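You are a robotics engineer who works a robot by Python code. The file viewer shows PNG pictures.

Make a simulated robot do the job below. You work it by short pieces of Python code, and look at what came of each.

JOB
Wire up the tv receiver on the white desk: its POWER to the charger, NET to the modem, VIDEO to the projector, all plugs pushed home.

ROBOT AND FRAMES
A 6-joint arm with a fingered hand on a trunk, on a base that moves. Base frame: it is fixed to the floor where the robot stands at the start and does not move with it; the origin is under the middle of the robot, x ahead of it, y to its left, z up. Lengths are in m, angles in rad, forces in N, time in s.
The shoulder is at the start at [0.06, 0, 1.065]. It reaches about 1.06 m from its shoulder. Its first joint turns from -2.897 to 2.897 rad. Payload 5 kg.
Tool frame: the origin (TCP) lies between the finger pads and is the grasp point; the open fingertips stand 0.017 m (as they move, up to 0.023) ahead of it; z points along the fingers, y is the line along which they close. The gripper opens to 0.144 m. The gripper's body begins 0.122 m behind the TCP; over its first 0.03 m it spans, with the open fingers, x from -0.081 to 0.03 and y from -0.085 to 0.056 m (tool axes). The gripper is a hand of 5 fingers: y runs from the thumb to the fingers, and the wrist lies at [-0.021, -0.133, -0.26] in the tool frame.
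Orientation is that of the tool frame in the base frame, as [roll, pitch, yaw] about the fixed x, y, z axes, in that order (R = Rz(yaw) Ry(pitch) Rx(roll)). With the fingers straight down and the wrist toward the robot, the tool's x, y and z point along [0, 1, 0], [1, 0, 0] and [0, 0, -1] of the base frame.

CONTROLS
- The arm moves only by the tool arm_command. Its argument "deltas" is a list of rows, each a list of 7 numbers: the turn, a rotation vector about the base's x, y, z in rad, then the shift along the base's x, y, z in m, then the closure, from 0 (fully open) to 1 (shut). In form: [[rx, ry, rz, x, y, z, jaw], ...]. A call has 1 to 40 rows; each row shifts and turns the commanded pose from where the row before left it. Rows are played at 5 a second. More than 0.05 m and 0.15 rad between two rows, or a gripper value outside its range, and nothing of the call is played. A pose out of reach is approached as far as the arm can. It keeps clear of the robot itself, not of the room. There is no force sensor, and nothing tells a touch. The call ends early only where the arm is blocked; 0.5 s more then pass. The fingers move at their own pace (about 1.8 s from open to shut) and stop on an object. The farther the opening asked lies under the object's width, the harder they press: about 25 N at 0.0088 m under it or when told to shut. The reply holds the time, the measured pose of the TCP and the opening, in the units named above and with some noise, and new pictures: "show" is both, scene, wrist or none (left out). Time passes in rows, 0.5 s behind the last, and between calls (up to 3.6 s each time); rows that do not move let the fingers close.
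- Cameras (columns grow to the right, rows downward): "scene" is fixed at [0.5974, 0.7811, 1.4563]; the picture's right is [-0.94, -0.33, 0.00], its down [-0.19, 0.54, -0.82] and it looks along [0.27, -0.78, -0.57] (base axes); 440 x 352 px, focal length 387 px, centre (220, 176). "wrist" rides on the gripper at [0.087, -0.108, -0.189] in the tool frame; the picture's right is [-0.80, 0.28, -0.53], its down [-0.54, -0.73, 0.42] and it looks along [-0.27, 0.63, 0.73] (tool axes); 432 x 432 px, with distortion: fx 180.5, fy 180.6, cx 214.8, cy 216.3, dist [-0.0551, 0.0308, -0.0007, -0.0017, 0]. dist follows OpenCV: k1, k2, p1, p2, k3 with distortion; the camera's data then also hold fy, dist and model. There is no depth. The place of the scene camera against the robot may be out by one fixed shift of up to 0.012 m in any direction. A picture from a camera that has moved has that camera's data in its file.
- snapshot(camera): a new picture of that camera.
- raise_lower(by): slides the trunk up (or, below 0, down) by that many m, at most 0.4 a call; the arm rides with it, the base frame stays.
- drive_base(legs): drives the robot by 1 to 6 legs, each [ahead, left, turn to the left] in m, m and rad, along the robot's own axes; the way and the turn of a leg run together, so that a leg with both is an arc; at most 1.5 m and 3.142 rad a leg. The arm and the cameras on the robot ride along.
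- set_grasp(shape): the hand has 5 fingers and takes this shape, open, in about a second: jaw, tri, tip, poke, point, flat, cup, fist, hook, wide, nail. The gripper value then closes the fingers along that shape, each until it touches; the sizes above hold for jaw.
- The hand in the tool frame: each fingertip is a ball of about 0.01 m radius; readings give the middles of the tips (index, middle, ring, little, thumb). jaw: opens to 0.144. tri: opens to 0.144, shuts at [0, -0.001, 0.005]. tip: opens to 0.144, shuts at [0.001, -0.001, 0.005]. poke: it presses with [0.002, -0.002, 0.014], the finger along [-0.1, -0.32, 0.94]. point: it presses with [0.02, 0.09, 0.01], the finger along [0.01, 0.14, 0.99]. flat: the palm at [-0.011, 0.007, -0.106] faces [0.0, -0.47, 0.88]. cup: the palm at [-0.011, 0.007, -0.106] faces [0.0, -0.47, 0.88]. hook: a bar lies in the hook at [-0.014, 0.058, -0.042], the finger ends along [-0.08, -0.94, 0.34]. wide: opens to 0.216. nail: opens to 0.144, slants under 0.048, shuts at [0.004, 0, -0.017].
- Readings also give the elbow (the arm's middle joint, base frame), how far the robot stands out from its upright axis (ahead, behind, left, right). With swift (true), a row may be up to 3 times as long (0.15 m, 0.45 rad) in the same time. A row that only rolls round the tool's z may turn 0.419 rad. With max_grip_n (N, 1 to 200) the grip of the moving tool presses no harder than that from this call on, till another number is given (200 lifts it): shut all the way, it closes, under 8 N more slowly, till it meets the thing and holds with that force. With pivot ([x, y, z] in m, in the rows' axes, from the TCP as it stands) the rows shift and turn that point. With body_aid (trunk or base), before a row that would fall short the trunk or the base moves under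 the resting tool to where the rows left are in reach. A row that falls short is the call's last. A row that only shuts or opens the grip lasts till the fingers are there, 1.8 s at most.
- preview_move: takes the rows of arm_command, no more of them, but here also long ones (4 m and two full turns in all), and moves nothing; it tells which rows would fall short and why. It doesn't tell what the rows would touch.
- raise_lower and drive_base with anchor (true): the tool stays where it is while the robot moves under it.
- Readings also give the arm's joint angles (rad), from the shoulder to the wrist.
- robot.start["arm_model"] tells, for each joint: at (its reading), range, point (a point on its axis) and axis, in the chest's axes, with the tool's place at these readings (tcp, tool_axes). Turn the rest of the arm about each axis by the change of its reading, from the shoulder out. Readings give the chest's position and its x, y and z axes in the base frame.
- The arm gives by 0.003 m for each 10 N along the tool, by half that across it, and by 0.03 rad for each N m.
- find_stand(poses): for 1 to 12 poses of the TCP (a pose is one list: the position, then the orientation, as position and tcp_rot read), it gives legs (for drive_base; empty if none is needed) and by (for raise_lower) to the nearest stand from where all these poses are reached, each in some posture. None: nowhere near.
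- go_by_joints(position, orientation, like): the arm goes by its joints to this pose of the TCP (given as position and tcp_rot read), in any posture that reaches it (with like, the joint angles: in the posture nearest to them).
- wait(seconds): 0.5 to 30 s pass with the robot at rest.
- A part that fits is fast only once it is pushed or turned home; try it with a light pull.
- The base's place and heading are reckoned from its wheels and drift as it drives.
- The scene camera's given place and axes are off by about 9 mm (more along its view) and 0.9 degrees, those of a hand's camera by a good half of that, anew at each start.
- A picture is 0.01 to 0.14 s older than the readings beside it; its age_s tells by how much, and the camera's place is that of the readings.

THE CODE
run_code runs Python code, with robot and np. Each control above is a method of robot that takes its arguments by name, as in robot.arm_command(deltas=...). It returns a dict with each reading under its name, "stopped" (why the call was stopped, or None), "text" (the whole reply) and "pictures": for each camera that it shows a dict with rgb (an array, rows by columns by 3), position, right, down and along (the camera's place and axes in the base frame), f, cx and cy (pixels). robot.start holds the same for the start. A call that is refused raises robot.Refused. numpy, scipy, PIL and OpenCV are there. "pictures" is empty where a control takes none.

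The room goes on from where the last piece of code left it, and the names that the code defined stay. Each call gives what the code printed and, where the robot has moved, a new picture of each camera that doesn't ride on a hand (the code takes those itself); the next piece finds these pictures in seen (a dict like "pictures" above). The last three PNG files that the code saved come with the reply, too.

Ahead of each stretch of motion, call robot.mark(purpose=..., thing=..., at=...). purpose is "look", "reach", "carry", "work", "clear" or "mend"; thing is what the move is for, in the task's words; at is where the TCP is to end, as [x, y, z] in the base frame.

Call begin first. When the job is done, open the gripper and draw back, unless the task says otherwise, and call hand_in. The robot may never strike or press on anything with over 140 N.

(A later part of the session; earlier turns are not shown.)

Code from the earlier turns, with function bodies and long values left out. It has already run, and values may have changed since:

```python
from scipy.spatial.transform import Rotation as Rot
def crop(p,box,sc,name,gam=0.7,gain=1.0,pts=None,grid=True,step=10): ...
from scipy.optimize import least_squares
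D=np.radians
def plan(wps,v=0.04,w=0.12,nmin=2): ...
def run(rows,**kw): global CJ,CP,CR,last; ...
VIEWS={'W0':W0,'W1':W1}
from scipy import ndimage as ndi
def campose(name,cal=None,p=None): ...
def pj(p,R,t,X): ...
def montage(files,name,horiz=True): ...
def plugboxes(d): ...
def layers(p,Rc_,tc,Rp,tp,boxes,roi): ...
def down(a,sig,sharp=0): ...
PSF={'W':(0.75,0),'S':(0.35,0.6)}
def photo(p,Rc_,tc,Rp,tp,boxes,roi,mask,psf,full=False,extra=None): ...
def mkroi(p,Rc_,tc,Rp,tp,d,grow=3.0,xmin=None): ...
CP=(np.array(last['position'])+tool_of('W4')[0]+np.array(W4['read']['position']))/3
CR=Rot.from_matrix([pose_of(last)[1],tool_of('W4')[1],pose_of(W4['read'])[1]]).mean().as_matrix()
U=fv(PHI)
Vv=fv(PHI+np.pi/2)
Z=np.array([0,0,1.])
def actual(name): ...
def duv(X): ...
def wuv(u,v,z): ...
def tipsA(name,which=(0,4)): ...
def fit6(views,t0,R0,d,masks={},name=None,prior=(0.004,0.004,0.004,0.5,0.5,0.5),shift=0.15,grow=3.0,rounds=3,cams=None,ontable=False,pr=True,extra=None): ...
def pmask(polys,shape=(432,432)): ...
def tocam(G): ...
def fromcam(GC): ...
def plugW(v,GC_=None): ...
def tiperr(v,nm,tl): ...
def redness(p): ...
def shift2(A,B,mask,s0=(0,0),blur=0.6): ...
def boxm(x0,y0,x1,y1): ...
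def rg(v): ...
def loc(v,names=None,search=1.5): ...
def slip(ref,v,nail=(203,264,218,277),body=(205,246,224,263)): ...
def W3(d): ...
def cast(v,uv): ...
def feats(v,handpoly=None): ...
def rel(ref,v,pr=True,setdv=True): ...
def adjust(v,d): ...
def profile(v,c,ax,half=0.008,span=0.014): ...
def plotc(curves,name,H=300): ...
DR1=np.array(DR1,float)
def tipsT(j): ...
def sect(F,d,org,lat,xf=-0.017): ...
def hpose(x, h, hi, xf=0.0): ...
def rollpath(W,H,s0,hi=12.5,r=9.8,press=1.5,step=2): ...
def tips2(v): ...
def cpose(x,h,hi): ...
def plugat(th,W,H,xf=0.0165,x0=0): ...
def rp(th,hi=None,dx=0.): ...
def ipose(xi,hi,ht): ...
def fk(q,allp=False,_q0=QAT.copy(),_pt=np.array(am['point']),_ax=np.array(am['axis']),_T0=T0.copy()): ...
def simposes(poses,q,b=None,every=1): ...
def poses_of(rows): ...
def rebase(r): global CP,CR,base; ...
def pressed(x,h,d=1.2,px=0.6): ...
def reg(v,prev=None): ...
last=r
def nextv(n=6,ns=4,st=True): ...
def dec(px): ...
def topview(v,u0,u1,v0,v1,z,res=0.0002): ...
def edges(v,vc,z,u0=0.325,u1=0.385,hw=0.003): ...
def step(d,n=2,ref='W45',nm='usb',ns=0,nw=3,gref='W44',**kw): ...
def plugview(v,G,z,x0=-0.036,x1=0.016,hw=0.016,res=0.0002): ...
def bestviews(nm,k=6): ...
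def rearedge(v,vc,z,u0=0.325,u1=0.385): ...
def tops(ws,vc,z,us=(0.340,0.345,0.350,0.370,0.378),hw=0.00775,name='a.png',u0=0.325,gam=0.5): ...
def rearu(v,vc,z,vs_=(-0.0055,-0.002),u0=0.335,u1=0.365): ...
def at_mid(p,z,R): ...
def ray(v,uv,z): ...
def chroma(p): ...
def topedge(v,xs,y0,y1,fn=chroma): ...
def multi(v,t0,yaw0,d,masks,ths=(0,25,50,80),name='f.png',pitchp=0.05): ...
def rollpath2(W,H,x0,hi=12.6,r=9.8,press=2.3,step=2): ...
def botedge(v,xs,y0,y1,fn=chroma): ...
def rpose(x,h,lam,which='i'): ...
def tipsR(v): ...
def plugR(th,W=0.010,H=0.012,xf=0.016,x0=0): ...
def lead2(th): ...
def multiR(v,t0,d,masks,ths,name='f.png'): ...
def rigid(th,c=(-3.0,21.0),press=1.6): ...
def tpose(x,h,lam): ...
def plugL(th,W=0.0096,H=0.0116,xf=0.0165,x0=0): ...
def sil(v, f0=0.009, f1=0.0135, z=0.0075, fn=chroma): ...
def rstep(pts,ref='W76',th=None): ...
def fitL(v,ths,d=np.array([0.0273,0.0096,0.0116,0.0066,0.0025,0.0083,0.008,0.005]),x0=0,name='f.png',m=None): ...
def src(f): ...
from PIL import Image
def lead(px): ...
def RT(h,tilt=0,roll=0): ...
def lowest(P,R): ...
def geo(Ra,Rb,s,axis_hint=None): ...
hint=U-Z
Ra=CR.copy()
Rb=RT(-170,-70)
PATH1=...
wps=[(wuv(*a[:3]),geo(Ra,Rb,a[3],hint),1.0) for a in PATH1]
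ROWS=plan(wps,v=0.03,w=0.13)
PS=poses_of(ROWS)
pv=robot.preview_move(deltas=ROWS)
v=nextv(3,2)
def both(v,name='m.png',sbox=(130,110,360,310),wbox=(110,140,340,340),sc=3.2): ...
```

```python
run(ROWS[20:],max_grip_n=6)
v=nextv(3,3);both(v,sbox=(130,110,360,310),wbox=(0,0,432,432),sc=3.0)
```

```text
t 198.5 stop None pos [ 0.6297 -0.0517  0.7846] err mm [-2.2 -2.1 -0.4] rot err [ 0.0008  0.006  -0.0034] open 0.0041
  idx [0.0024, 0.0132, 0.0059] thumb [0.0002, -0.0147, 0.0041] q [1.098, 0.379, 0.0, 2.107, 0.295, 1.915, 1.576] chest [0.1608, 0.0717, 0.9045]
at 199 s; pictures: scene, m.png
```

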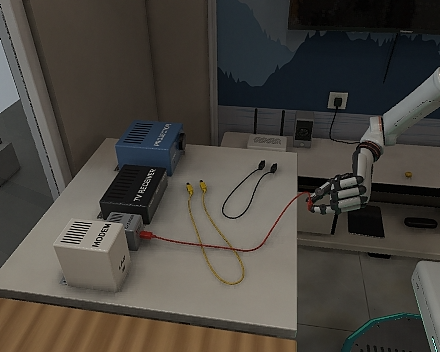

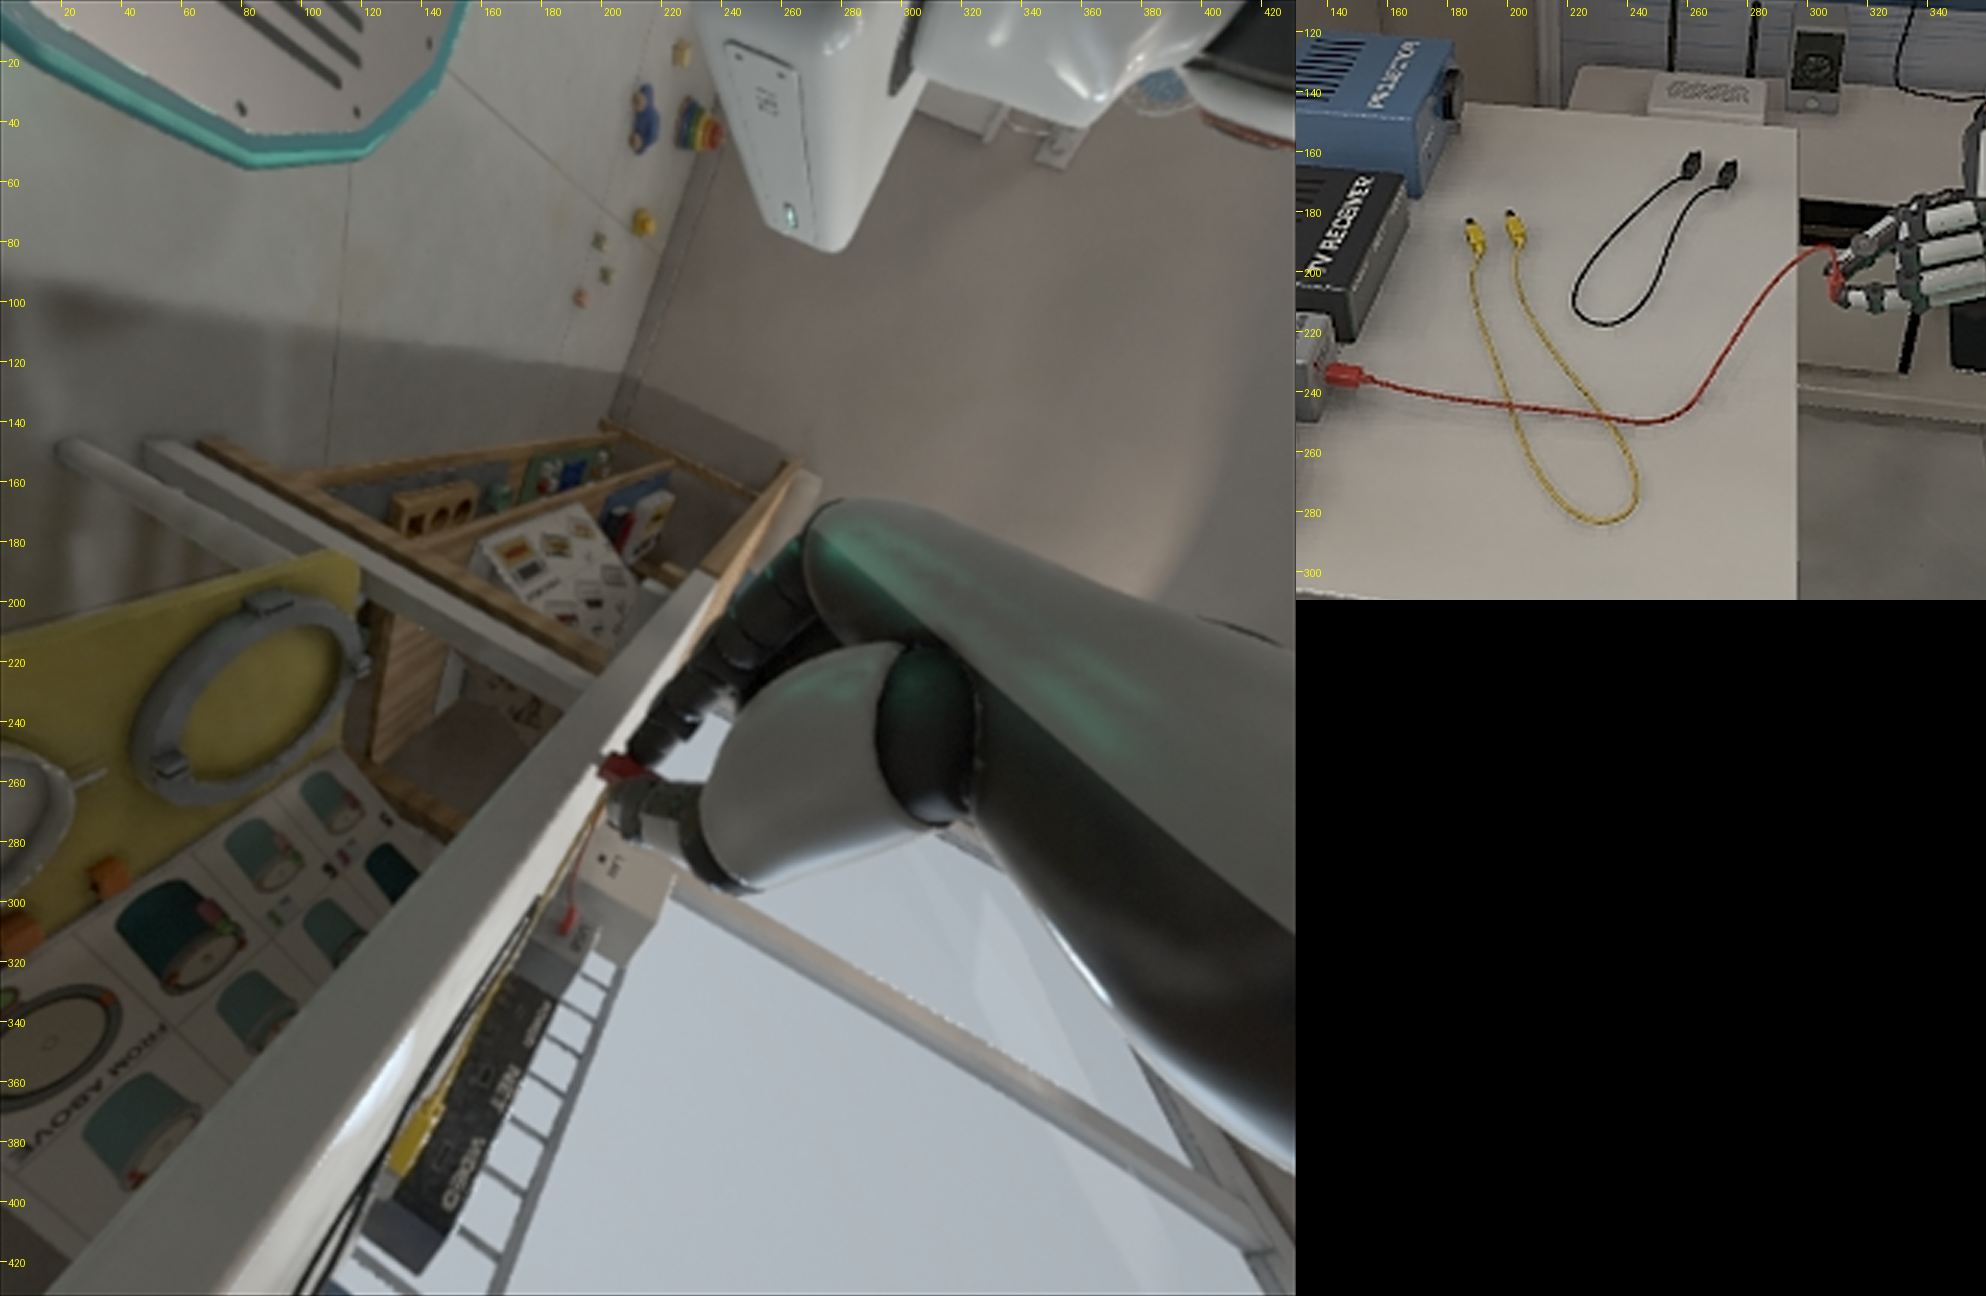

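```python
Pe=wuv(-0.038,0.305,0.708);Re=RT(-172,-78)
robot.mark(purpose='carry',thing='power lead plug',at=Pe.tolist())
rows=plan([(Pe,Re,1.0)],v=0.02,w=0.1);print(len(rows));simposes(poses_of(rows),np.array(last['joint angles']),every=3)
run(rows,max_grip_n=6)
v=nextv(3,4)
def both2(v,sbox,wbox,name='m.png',H=800):
    crop(VIEWS[v],wbox,H/(wbox[3]-wbox[1]),'a.png',gam=0.7,step=10);crop(VIEWS['S'+v[1:]],sbox,H/(sbox[3]-sbox[1]),'b.png',gam=0.7,step=10);montage(['a.png','b.png'],name)
both2(v,(240,160,350,270),(140,190,290,340))
```

```text
5
   [-0.04   0.301  0.775] [1.1  0.41 0.   2.12 0.34 1.89 1.56] 0.0
   [-0.038  0.304  0.718] [1.16 0.6  0.   2.2  0.53 1.85 1.42] 0.0
   [-0.038  0.305  0.708] [1.16 0.64 0.   2.2  0.56 1.85 1.39] 0.0
t 200.1 stop None pos [ 0.6327 -0.0465  0.7083] err mm [-0.3 -2.2  0.3] rot err [0.0039 0.0006 0.0007] open 0.0041
  idx [0.0024, 0.0132, 0.0059] thumb [0.0002, -0.0147, 0.0041] q [1.171, 0.635, 0.0, 2.208, 0.548, 1.852, 1.386] chest [0.1607, 0.0716, 0.9045]
at 200 s; pictures: scene, m.png
```

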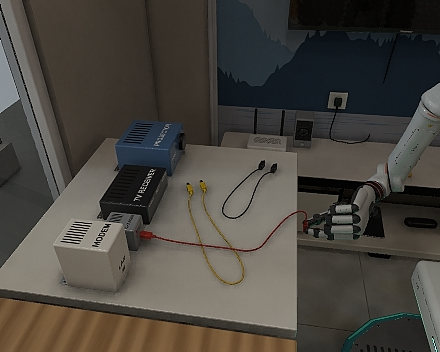

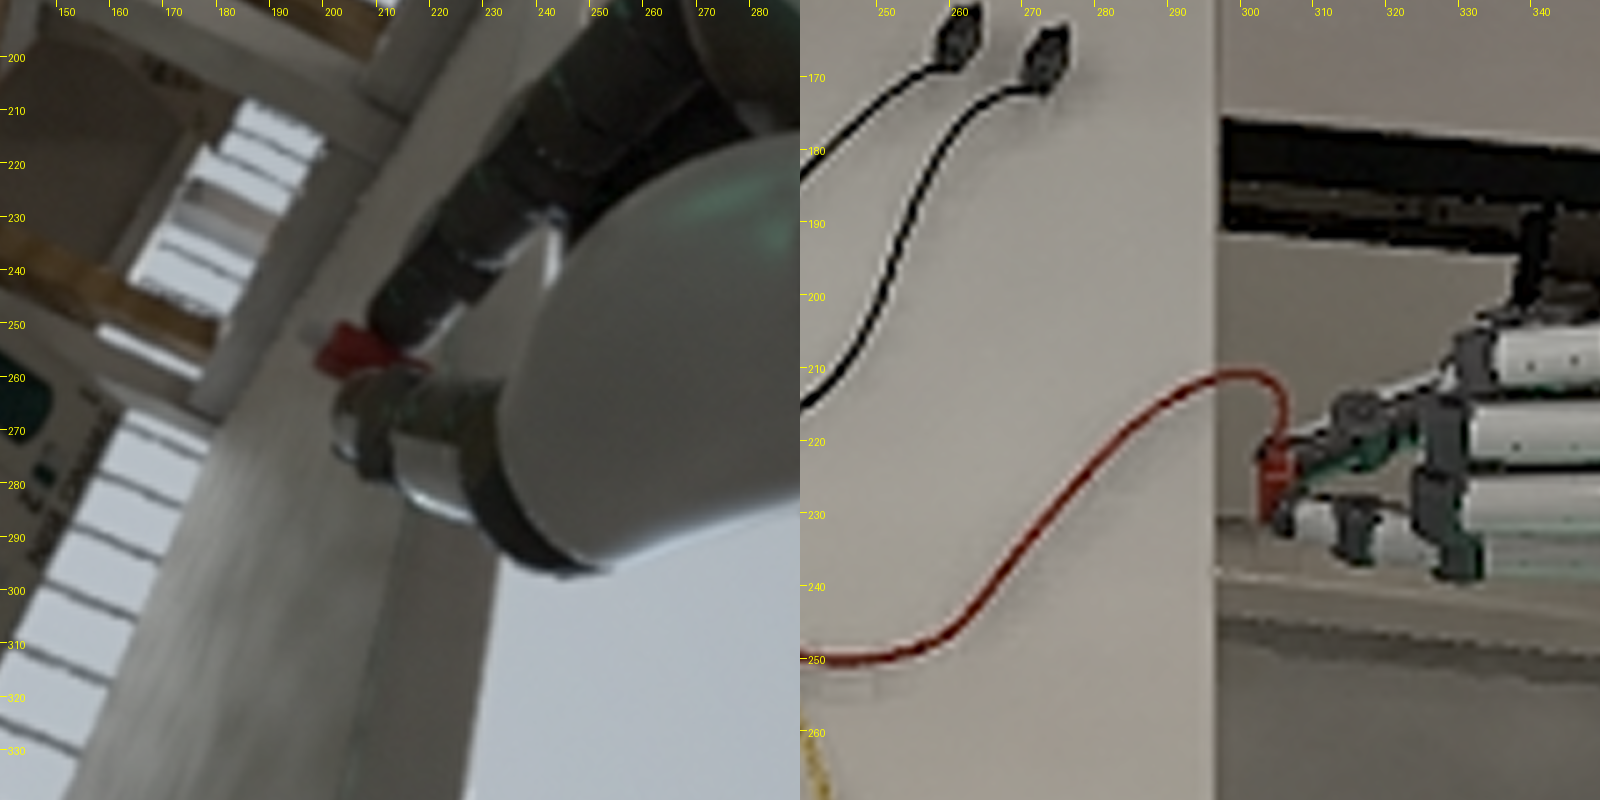

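```python
robot.mark(purpose='carry',thing='power lead plug',at=CP.tolist())
run([[0,0,0,0,0,0,0.72]])
v=nextv(4,6)
both2(v,(270,190,340,260),(150,200,270,320))
```

```text
t 201.8 stop None pos [ 0.6326 -0.0464  0.7085] err mm [-0.4 -2.1  0.5] rot err [0.0002 0.0036 0.001 ] open 0.0384
  idx [-0.0001, 0.0315, 0.0058] thumb [0.0005, -0.0328, 0.0043] q [1.169, 0.634, 0.0, 2.21, 0.548, 1.848, 1.389] chest [0.1607, 0.0716, 0.9045]
at 203 s; pictures: scene, m.png
```

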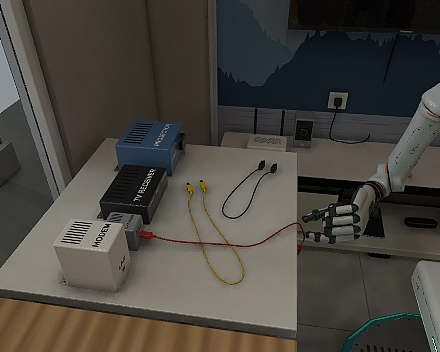

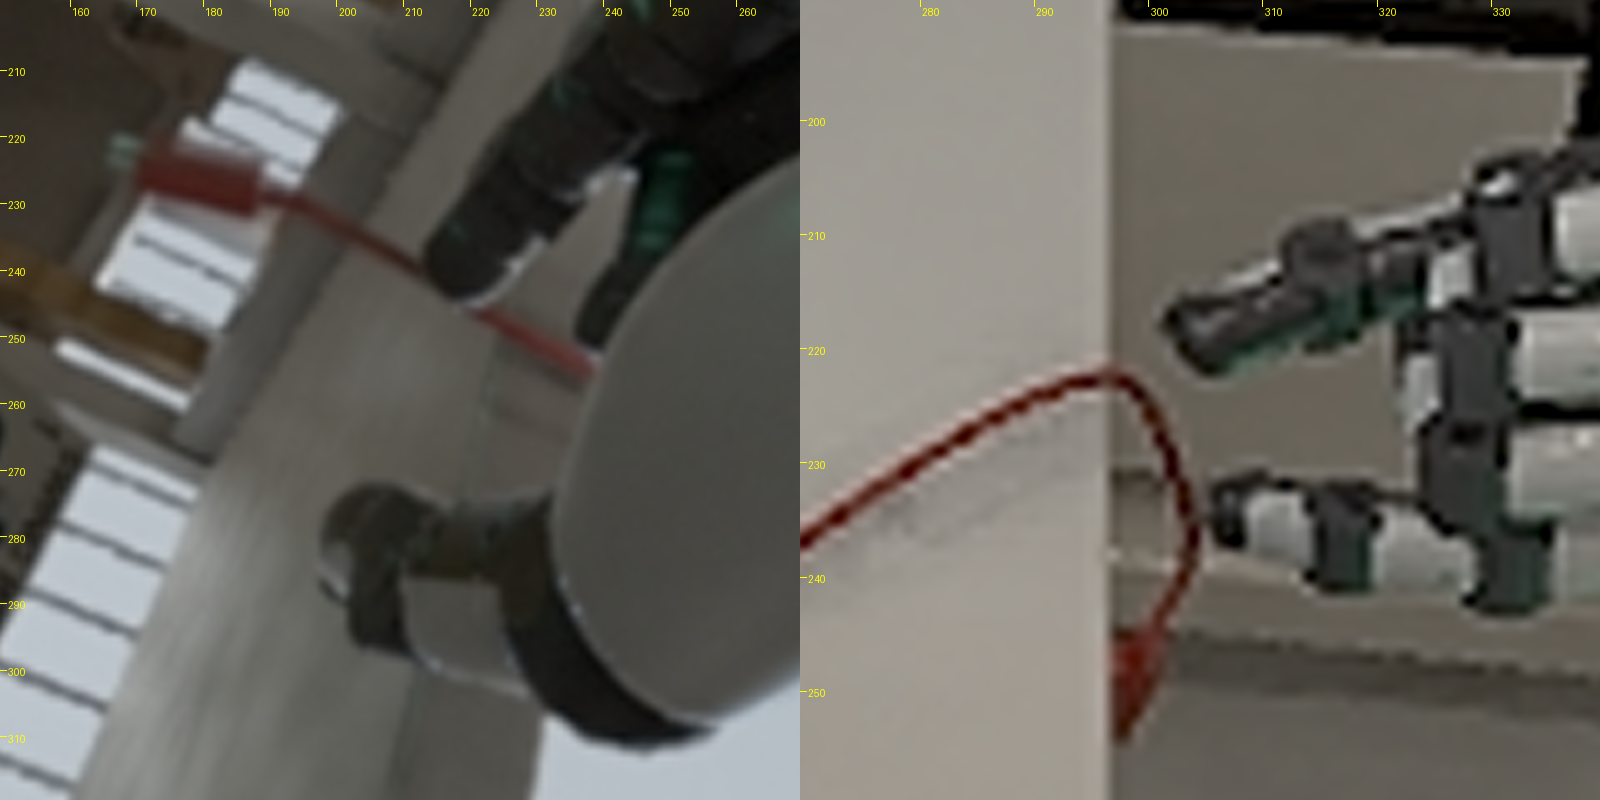

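```python
vp=v;v=nextv(6,8)
both2(v,(280,225,320,265),(155,205,205,245))
crop(VIEWS[v],(0,0,432,432),2.5,'w.png',step=20)
print(np.abs(VIEWS[v]['rgb']-VIEWS[vp]['rgb'])[210:240,160:200].max())
print(src(fit6)); print(src(plugboxes)); print(src(photo)); print(src(mkroi))
```

```text
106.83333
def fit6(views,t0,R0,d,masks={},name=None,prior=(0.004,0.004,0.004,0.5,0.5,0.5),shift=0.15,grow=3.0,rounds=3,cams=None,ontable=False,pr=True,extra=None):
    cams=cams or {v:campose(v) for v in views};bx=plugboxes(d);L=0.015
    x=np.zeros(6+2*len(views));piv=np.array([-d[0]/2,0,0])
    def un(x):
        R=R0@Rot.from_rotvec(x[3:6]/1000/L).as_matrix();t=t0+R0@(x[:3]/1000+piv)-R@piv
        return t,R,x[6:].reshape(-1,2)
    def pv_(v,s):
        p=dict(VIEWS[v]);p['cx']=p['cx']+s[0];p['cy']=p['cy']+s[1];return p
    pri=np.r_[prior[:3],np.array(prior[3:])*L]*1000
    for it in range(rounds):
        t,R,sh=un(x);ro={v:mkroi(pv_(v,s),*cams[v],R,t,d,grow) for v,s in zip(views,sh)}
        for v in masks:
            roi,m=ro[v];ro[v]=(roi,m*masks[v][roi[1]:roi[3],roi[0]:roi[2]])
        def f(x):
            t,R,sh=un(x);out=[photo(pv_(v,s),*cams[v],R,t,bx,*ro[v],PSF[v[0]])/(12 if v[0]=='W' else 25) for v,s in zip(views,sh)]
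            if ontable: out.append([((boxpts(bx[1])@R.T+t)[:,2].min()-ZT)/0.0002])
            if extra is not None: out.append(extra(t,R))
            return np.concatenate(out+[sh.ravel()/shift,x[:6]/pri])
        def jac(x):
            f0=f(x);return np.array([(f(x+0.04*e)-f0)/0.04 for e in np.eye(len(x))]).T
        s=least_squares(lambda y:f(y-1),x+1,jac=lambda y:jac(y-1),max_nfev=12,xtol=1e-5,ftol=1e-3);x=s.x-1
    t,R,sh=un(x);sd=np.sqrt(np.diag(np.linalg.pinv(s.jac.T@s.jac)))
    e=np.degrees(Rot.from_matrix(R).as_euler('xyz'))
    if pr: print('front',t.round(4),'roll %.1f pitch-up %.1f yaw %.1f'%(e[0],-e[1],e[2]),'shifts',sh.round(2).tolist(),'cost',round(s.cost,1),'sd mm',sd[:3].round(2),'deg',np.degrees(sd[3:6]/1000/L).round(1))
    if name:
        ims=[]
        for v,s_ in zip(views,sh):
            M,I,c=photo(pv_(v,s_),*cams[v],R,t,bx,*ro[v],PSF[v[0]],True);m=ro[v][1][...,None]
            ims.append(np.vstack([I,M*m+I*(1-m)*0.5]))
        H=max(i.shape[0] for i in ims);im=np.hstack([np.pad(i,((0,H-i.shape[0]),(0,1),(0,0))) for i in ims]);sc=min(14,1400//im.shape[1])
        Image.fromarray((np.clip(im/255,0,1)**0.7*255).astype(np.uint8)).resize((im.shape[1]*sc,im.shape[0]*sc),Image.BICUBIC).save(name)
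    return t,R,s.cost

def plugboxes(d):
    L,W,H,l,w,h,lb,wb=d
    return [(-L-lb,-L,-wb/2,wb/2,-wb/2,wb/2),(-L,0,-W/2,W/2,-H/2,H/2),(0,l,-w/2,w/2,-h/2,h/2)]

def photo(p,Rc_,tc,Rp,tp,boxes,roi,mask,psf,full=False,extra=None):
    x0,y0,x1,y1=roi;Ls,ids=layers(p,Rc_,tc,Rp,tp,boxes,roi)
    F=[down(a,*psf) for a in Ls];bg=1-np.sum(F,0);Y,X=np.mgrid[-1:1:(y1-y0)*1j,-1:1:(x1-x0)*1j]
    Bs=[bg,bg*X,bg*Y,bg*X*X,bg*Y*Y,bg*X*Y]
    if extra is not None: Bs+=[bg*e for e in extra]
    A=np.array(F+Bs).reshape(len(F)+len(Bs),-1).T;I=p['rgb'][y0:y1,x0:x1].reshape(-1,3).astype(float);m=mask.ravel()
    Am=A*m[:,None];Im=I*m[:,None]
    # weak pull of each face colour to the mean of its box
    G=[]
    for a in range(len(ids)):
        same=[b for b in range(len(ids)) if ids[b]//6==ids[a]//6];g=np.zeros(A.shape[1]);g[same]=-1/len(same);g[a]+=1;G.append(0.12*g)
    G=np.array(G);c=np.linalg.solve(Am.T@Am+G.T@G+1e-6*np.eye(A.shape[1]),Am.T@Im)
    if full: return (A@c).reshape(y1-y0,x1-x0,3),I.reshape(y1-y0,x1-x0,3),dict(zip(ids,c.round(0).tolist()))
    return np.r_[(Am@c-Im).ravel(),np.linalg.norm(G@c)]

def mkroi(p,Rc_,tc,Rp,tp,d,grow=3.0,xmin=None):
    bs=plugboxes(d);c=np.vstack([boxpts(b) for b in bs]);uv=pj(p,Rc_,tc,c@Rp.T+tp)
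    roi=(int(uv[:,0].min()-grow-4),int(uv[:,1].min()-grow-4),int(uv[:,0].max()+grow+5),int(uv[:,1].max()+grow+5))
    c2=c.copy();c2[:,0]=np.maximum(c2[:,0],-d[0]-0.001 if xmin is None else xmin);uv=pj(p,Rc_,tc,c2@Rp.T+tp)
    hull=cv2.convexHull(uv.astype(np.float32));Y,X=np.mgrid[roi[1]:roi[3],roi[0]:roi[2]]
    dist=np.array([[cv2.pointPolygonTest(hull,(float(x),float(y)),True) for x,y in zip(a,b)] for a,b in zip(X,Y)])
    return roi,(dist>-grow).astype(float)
at 203 s; pictures: m.png, w.png
```

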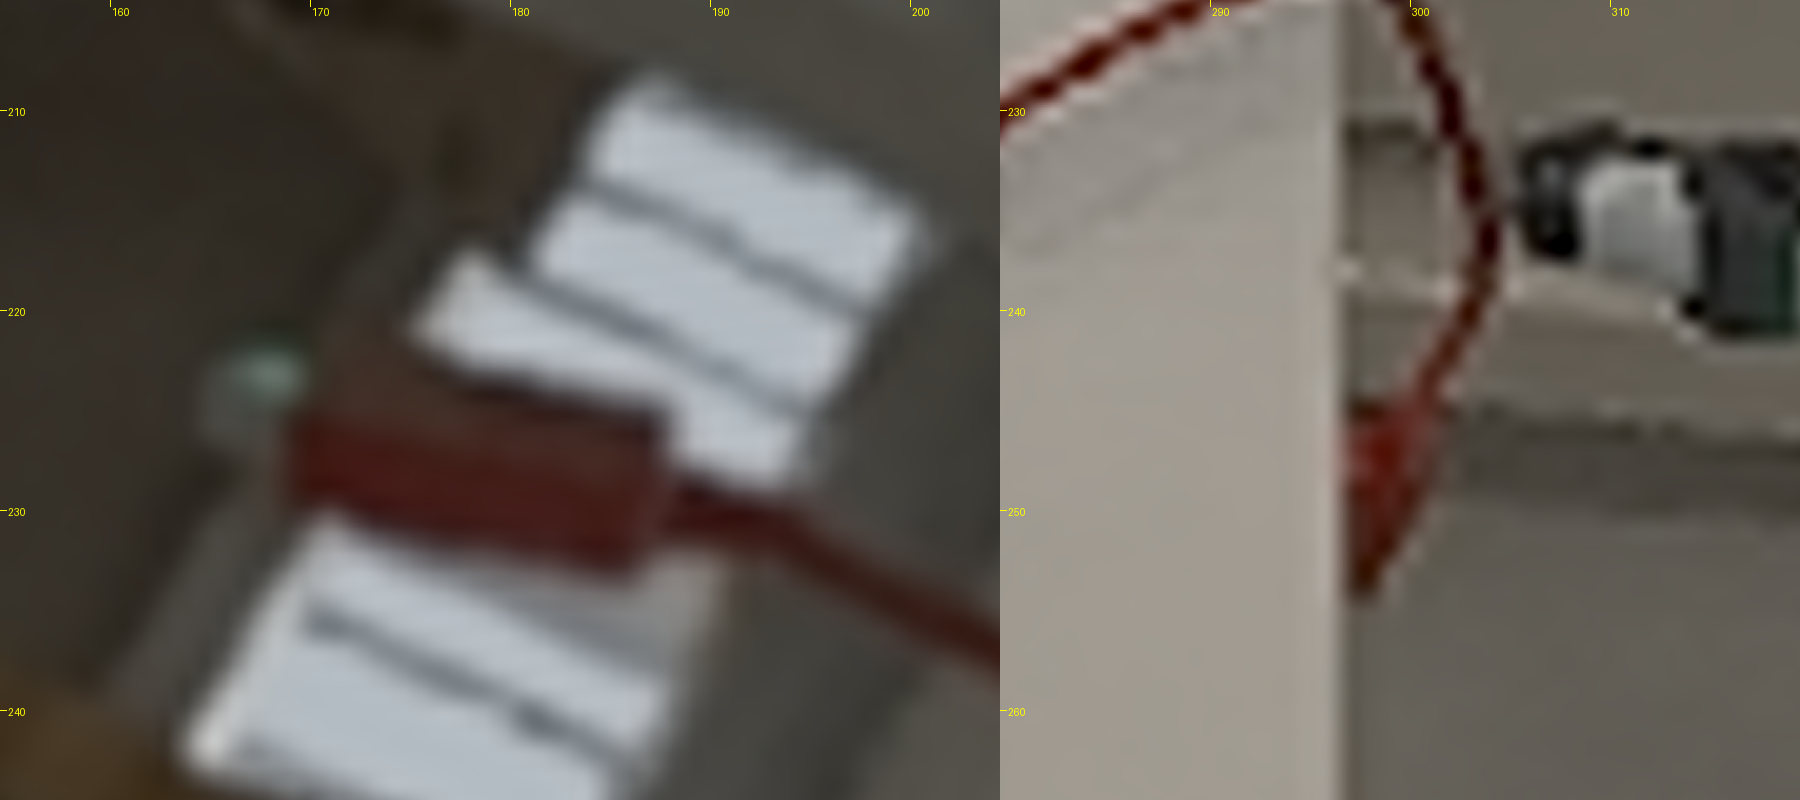

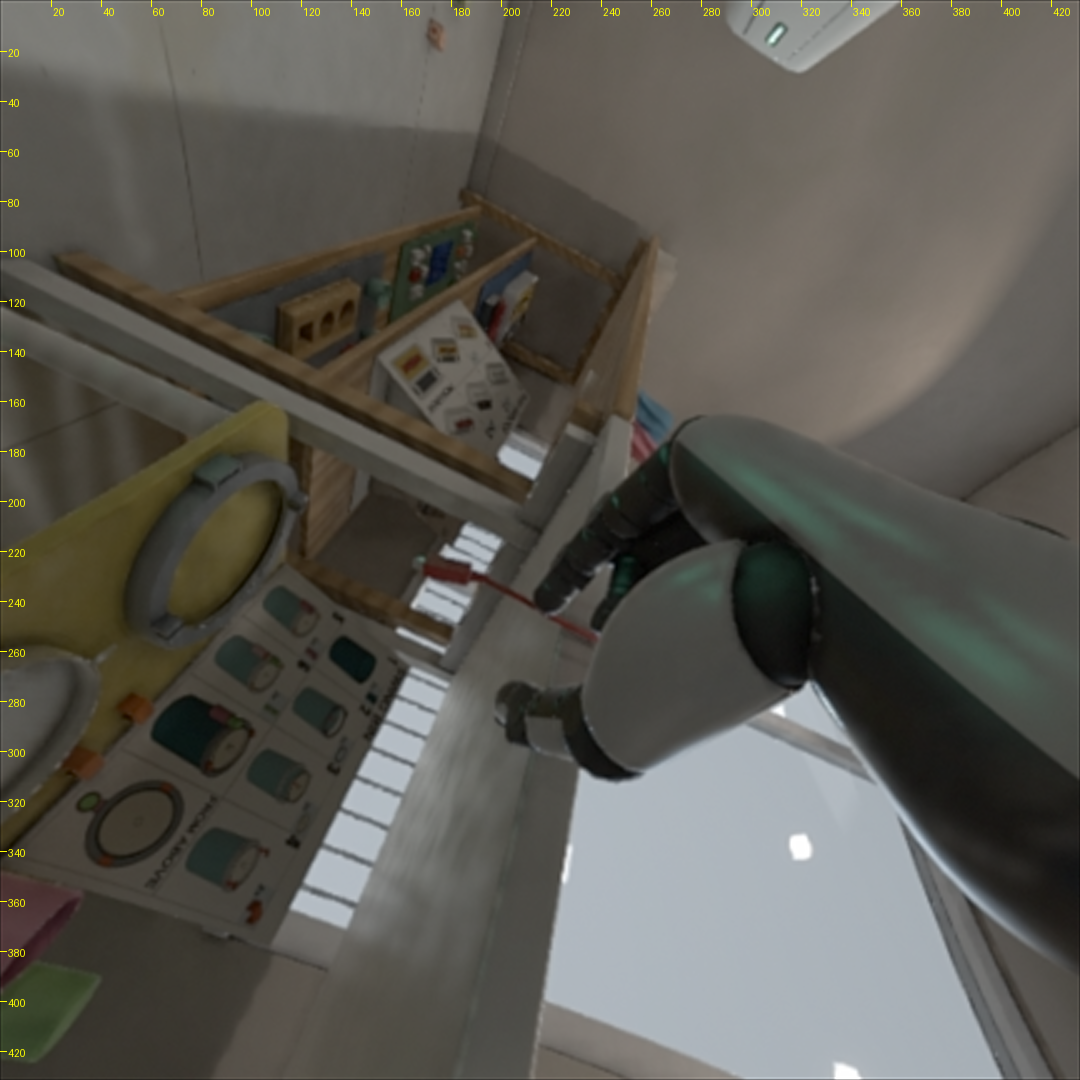

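```python
vp=v;v=nextv(8,10);print(v,np.abs(VIEWS[v]['rgb']-VIEWS[vp]['rgb'])[210:240,160:200].max())
def rayd(v,uv):
    R,t=campose(v);X=ray(v,uv,t[2]-1)[0]-t;X/=np.linalg.norm(X)
    return t,X*np.sign(X@R[:,2])
def tri(obs):
    A=np.zeros((3,3));b=np.zeros(3);rs=[rayd(v,uv) for v,uv in obs]
    for t,d in rs: M=np.eye(3)-np.outer(d,d);A+=M;b+=M@t
    X=np.linalg.solve(A,b);return X,[round(np.linalg.norm(np.cross(X-t,d))*1000,1) for t,d in rs]
s='S'+v[1:]
X,e=tri([(v,(186.5,229)),(s,(298.7,247))]);print(duv(X),e)
P,R=actual(v);print('TCP',duv(P),'cam',duv(campose(v)[1]),'scene cam',duv(campose(s)[1]))
tp=tipsA(v);print([duv(a) for a in tp],pj(VIEWS[s],*campose(s),tp),pj(VIEWS[v],*campose(v),tp))
print(pj(VIEWS[s],*campose(s),np.array([wuv(0,0.3,0.763),wuv(0,0.4,0.763),wuv(0,0.35,0.65)])))
crop(VIEWS[v],(160,212,200,242),25,'a.png',gam=0.5,gain=1.6,step=2);crop(VIEWS[s],(290,212,320,260),15.6,'b.png',gam=0.7,step=2,pts=pj(VIEWS[s],*campose(s),tp));montage(['a.png','b.png'],'m.png')
```

```text
W92 8.333328
[-0.01618884  0.34435448  0.66343655] [np.float64(1.7), np.float64(1.7)]
TCP [-0.04083374  0.30545963  0.71017257] cam [-0.22565635  0.17098915  0.66246639] scene cam [0.06939058 1.12675633 1.44738289]
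[array([-0.03966271,  0.33744824,  0.709051  ]), array([-0.03213009,  0.27357113,  0.70877608])] [[309.58120228 234.7333841 ]
 [306.29106578 218.91652323]] [[219.49518266 237.83475021]
 [205.4406601  280.93119728]]
[[296.80290205 209.20137579]
 [296.77250814 234.76186965]
 [292.57810662 251.80330314]]
at 203 s; pictures: m.png
```

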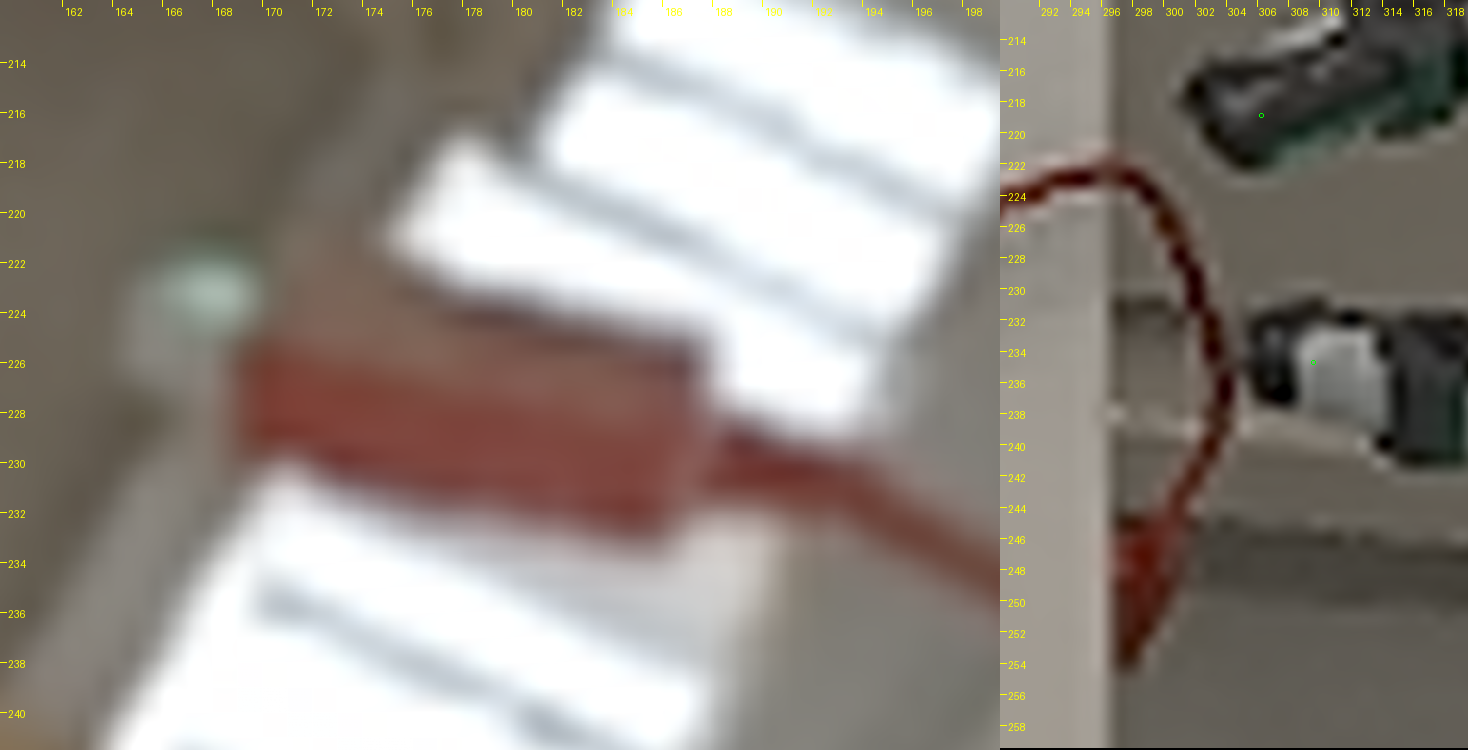

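```python
print(src(layers));print(src(down));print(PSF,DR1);print(src(shift2))
def alignbg(vb,v,box,excl):
    # background picture vb shifted onto v
    A=np.array(VIEWS[vb]['rgb'],float);B=np.array(VIEWS[v]['rgb'],float);x0,y0,x1,y1=box
    Y,X=np.mgrid[y0:y1,x0:x1];m=excl[y0:y1,x0:x1]>0
    As=[ndi.spline_filter(A[...,c],3) for c in range(3)]
    def im(x,X=X,Y=Y): return np.stack([ndi.map_coordinates(As[c],[Y+x[1]+x[3]*(X-(x0+x1)/2)/30,X+x[0]-x[3]*(Y-(y0+y1)/2)/30],order=3,prefilter=False) for c in range(3)],2)*(1+x[2])
    s=least_squares(lambda x:(im(x)-B[y0:y1,x0:x1])[m].ravel(),np.zeros(4)+0.01,loss='soft_l1',f_scale=3,diff_step=0.05)
    Yf,Xf=np.mgrid[0:A.shape[0],0:A.shape[1]];print('bg shift',s.x.round(3),'rms',np.sqrt((s.fun**2).mean()).round(1));return im(s.x,Xf,Yf)
ex=pmask([[(162,218),(192,221),(230,240),(230,260),(190,237),(162,233)]])
BGW=alignbg('W89','W92',(150,200,200,248),ex);BGS=np.array(VIEWS['S89']['rgb'],float)
d=np.array(VIEWS['W92']['rgb'])-BGW
crop({'rgb':BGW},(160,212,200,242),18,'a.png',gam=0.5,gain=1.6,step=2);crop({'rgb':128+d*3},(160,212,200,242),18,'b.png',gam=1,step=2);montage(['a.png','b.png'],'m.png')
```

```text
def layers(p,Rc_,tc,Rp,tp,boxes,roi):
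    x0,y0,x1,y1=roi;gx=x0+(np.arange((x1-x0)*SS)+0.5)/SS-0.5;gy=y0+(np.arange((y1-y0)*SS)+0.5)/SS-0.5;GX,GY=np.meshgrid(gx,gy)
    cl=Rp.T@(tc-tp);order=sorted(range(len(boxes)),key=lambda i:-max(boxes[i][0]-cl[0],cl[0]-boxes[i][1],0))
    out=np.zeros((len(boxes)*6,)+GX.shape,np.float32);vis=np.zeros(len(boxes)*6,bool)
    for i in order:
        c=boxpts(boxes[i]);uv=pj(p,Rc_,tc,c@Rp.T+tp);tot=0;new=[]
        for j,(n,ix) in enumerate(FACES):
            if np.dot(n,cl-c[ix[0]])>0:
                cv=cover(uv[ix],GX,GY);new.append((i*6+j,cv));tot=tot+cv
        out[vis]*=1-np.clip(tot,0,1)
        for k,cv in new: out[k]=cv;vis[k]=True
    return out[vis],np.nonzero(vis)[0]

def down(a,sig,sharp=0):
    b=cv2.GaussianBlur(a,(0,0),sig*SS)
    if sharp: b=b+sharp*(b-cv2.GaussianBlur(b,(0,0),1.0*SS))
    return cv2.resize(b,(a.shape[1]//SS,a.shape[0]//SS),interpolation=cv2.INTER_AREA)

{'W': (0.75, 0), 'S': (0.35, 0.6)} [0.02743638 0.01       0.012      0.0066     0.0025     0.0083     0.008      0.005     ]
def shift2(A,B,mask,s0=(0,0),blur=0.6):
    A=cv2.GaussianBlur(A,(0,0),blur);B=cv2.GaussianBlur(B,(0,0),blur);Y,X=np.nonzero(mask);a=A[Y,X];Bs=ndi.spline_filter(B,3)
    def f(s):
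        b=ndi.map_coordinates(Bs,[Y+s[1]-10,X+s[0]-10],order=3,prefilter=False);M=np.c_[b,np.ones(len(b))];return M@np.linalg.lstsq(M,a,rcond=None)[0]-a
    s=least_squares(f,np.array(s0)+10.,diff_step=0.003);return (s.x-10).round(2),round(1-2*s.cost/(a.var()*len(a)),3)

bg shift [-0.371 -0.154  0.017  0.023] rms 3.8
at 203 s; pictures: m.png
```

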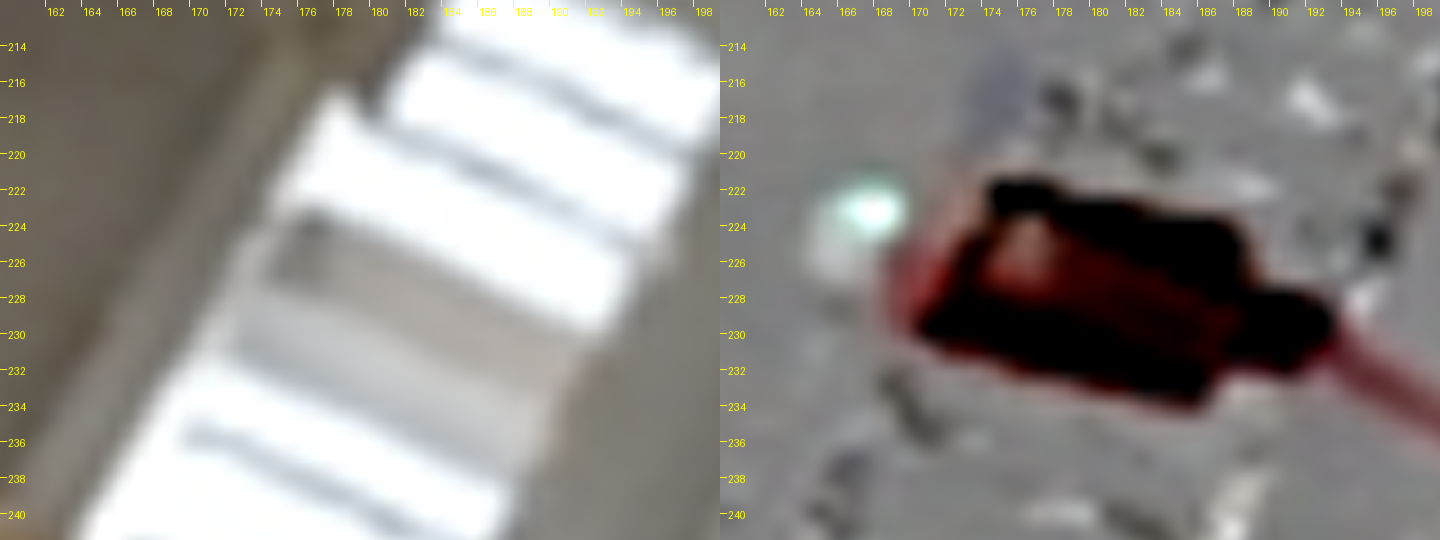

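```python
def photoB(p,Rc_,tc,Rp,tp,boxes,roi,mask,psf,B,full=False,gam=1.0):
    x0,y0,x1,y1=roi;Ls,ids=layers(p,Rc_,tc,Rp,tp,boxes,roi)
    F=[down(a,*psf) for a in Ls];bg=1-np.sum(F,0)
    I=p['rgb'][y0:y1,x0:x1].astype(float);Bc=np.clip(B[y0:y1,x0:x1],1,255)
    lin=lambda a:255*(np.clip(a,0.5,None)/255)**gam;enc=lambda a:255*(np.clip(a,0.01,None)/255)**(1/gam)
    T=(lin(I)-bg[...,None]*lin(Bc)).reshape(-1,3);A=np.array(F).reshape(len(F),-1).T
    w=mask.ravel()/(1+np.abs(ndi.gaussian_gradient_magnitude(Bc.mean(2),0.8)).ravel()*bg.ravel()/15)
    wl=w*(np.clip(I.mean(2).ravel(),20,255)/255)**(1-gam)/gam
    G=[]
    for a in range(len(ids)):
        same=[b for b in range(len(ids)) if ids[b]//6==ids[a]//6];g=np.zeros(A.shape[1]);g[same]=-1/len(same);g[a]+=1;G.append(0.12*g)
    G=np.array(G);Am=A*wl[:,None];c=np.linalg.solve(Am.T@Am+G.T@G+1e-6*np.eye(A.shape[1]),Am.T@(T*wl[:,None]));c=np.clip(c,0,255)
    M=enc((A@c).reshape(I.shape)+bg[...,None]*lin(Bc))
    if full: return M,I,dict(zip(ids,enc(c).round(0).tolist()))
    return np.r_[((M-I).reshape(-1,3)*w[:,None]).ravel(),np.linalg.norm(G@enc(c))]
def fitB(bgs,t0,R0,d,masks={},name=None,prior=(0.005,0.005,0.005,0.3,0.3,0.3),shift={'W':0.05,'S':0.7},grow=2.5,rounds=2,cams=None,gam=1.0,pr=True):
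    views=list(bgs);cams=cams or {v:campose(v) for v in views};bx=plugboxes(d);L=0.015
    x=np.zeros(6+2*len(views));pv0=np.array([-d[0]/2,0,0])
    def un(x):
        R=R0@Rot.from_rotvec(x[3:6]/1000/L).as_matrix();return t0+R0@(x[:3]/1000+pv0)-R@pv0,R,x[6:].reshape(-1,2)
    def pv_(v,s):
        p=dict(VIEWS[v]);p['cx']=p['cx']+s[0];p['cy']=p['cy']+s[1];return p
    pri=np.r_[prior[:3],np.array(prior[3:])*L]*1000;ss=np.repeat([shift[v[0]] for v in views],2)
    def ph(v,s,R,t,full=False):
        if bgs[v] is None: return photo(pv_(v,s),*cams[v],R,t,bx,*ro[v],PSF[v[0]],full)
        return photoB(pv_(v,s),*cams[v],R,t,bx,*ro[v],PSF[v[0]],bgs[v],full,gam if v[0]=='W' else 1.0)
    for it in range(rounds):
        t,R,sh=un(x);ro={v:mkroi(pv_(v,s),*cams[v],R,t,d,grow) for v,s in zip(views,sh)}
        for v in masks:
            if v in ro: roi,m=ro[v];ro[v]=(roi,m*masks[v][roi[1]:roi[3],roi[0]:roi[2]])
        def f(x):
            t,R,sh=un(x);return np.concatenate([ph(v,s,R,t)/(8 if v[0]=='W' else 16) for v,s in zip(views,sh)]+[sh.ravel()/ss,x[:6]/pri])
        def jac(x):
            f0=f(x);return np.array([(f(x+0.04*e)-f0)/0.04 for e in np.eye(len(x))]).T
        s=least_squares(lambda y:f(y-1),x+1,jac=lambda y:jac(y-1),max_nfev=12,xtol=1e-5,ftol=1e-3);x=s.x-1
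    t,R,sh=un(x);sd=np.sqrt(np.diag(np.linalg.pinv(s.jac.T@s.jac)));E=np.c_[U,Vv,Z]
    if pr: print('front',duv(t).round(4),'axis',(R[:,0]@E).round(2),'wide',(R[:,2]@E).round(2),'sh',sh.round(1).tolist(),'cost',round(s.cost,1),'sd',sd[:3].round(1),np.degrees(sd[3:6]/1000/L).round(1))
    if name:
        ims=[]
        for v,s_ in zip(views,sh):
            M,I,c=ph(v,s_,R,t,True);m=ro[v][1][...,None];ims.append(np.vstack([I,M*m+I*(1-m)*0.5]))
        H=max(i.shape[0] for i in ims);im=np.hstack([np.pad(i,((0,H-i.shape[0]),(0,1),(0,0))) for i in ims]);sc=min(14,1400//im.shape[1])
        Image.fromarray((np.clip(im/200,0,1)**0.55*255).astype(np.uint8)).resize((im.shape[1]*sc,im.shape[0]*sc),Image.BICUBIC).save(name)
    return t,R,s.cost
def Rhang(axis,az):
    x=W3(axis);x/=np.linalg.norm(x);z=W3([np.cos(az),np.sin(az),0]);z-=x*(x@z);z/=np.linalg.norm(z);return np.c_[x,np.cross(z,x),z]
mS=np.ones((352,440));mS[:,:298]=0
DR1=np.array([0.0273,0.0096,0.0116,0.0066,0.0025,0.0083,0.008,0.005])
RES={}
for gam in (1.0,2.2):
  for az in (90,0):
    R0=Rhang([0.24,-0.12,-1],D(az));t0=X+R0[:,0]*0.0273
    RES[gam,az]=fitB({'W92':BGW,'S92':BGS},t0,R0,DR1,masks={'S92':mS},gam=gam,name='f%d_%d.png'%(gam,az))
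montage(['f1_90.png','f1_0.png'],'m1.png');montage(['f2_90.png','f2_0.png'],'m2.png')
```

```text
front [-0.0085  0.3449  0.6374] axis [ 0.19 -0.12 -0.97] wide [-0.33  0.93 -0.17] sh [[-0.0, -0.0], [0.4, -0.9]] cost 194.0 sd [0.2 0.8 0.7] [1.1 1.  1.7]
front [-0.0075  0.3458  0.6375] axis [ 0.18 -0.12 -0.98] wide [0.98 0.11 0.16] sh [[-0.0, -0.0], [1.0, -1.1]] cost 177.9 sd [0.1 0.5 0.6] [1.  1.3 1. ]
front [-0.0134  0.3412  0.6384] axis [ 0.35  0.03 -0.93] wide [-0.05  1.    0.02] sh [[-0.0, 0.0], [-1.4, -0.2]] cost 256.3 sd [0.1 0.6 0.5] [1.7 0.9 1. ]
front [-0.0148  0.3394  0.6382] axis [ 0.23 -0.1  -0.97] wide [ 0.97 -0.09  0.24] sh [[-0.0, -0.0], [-1.5, 0.0]] cost 271.0 sd [0.1 0.4 0.4] [1.8 1.3 1.2]
at 203 s; pictures: m1.png, m2.png
```

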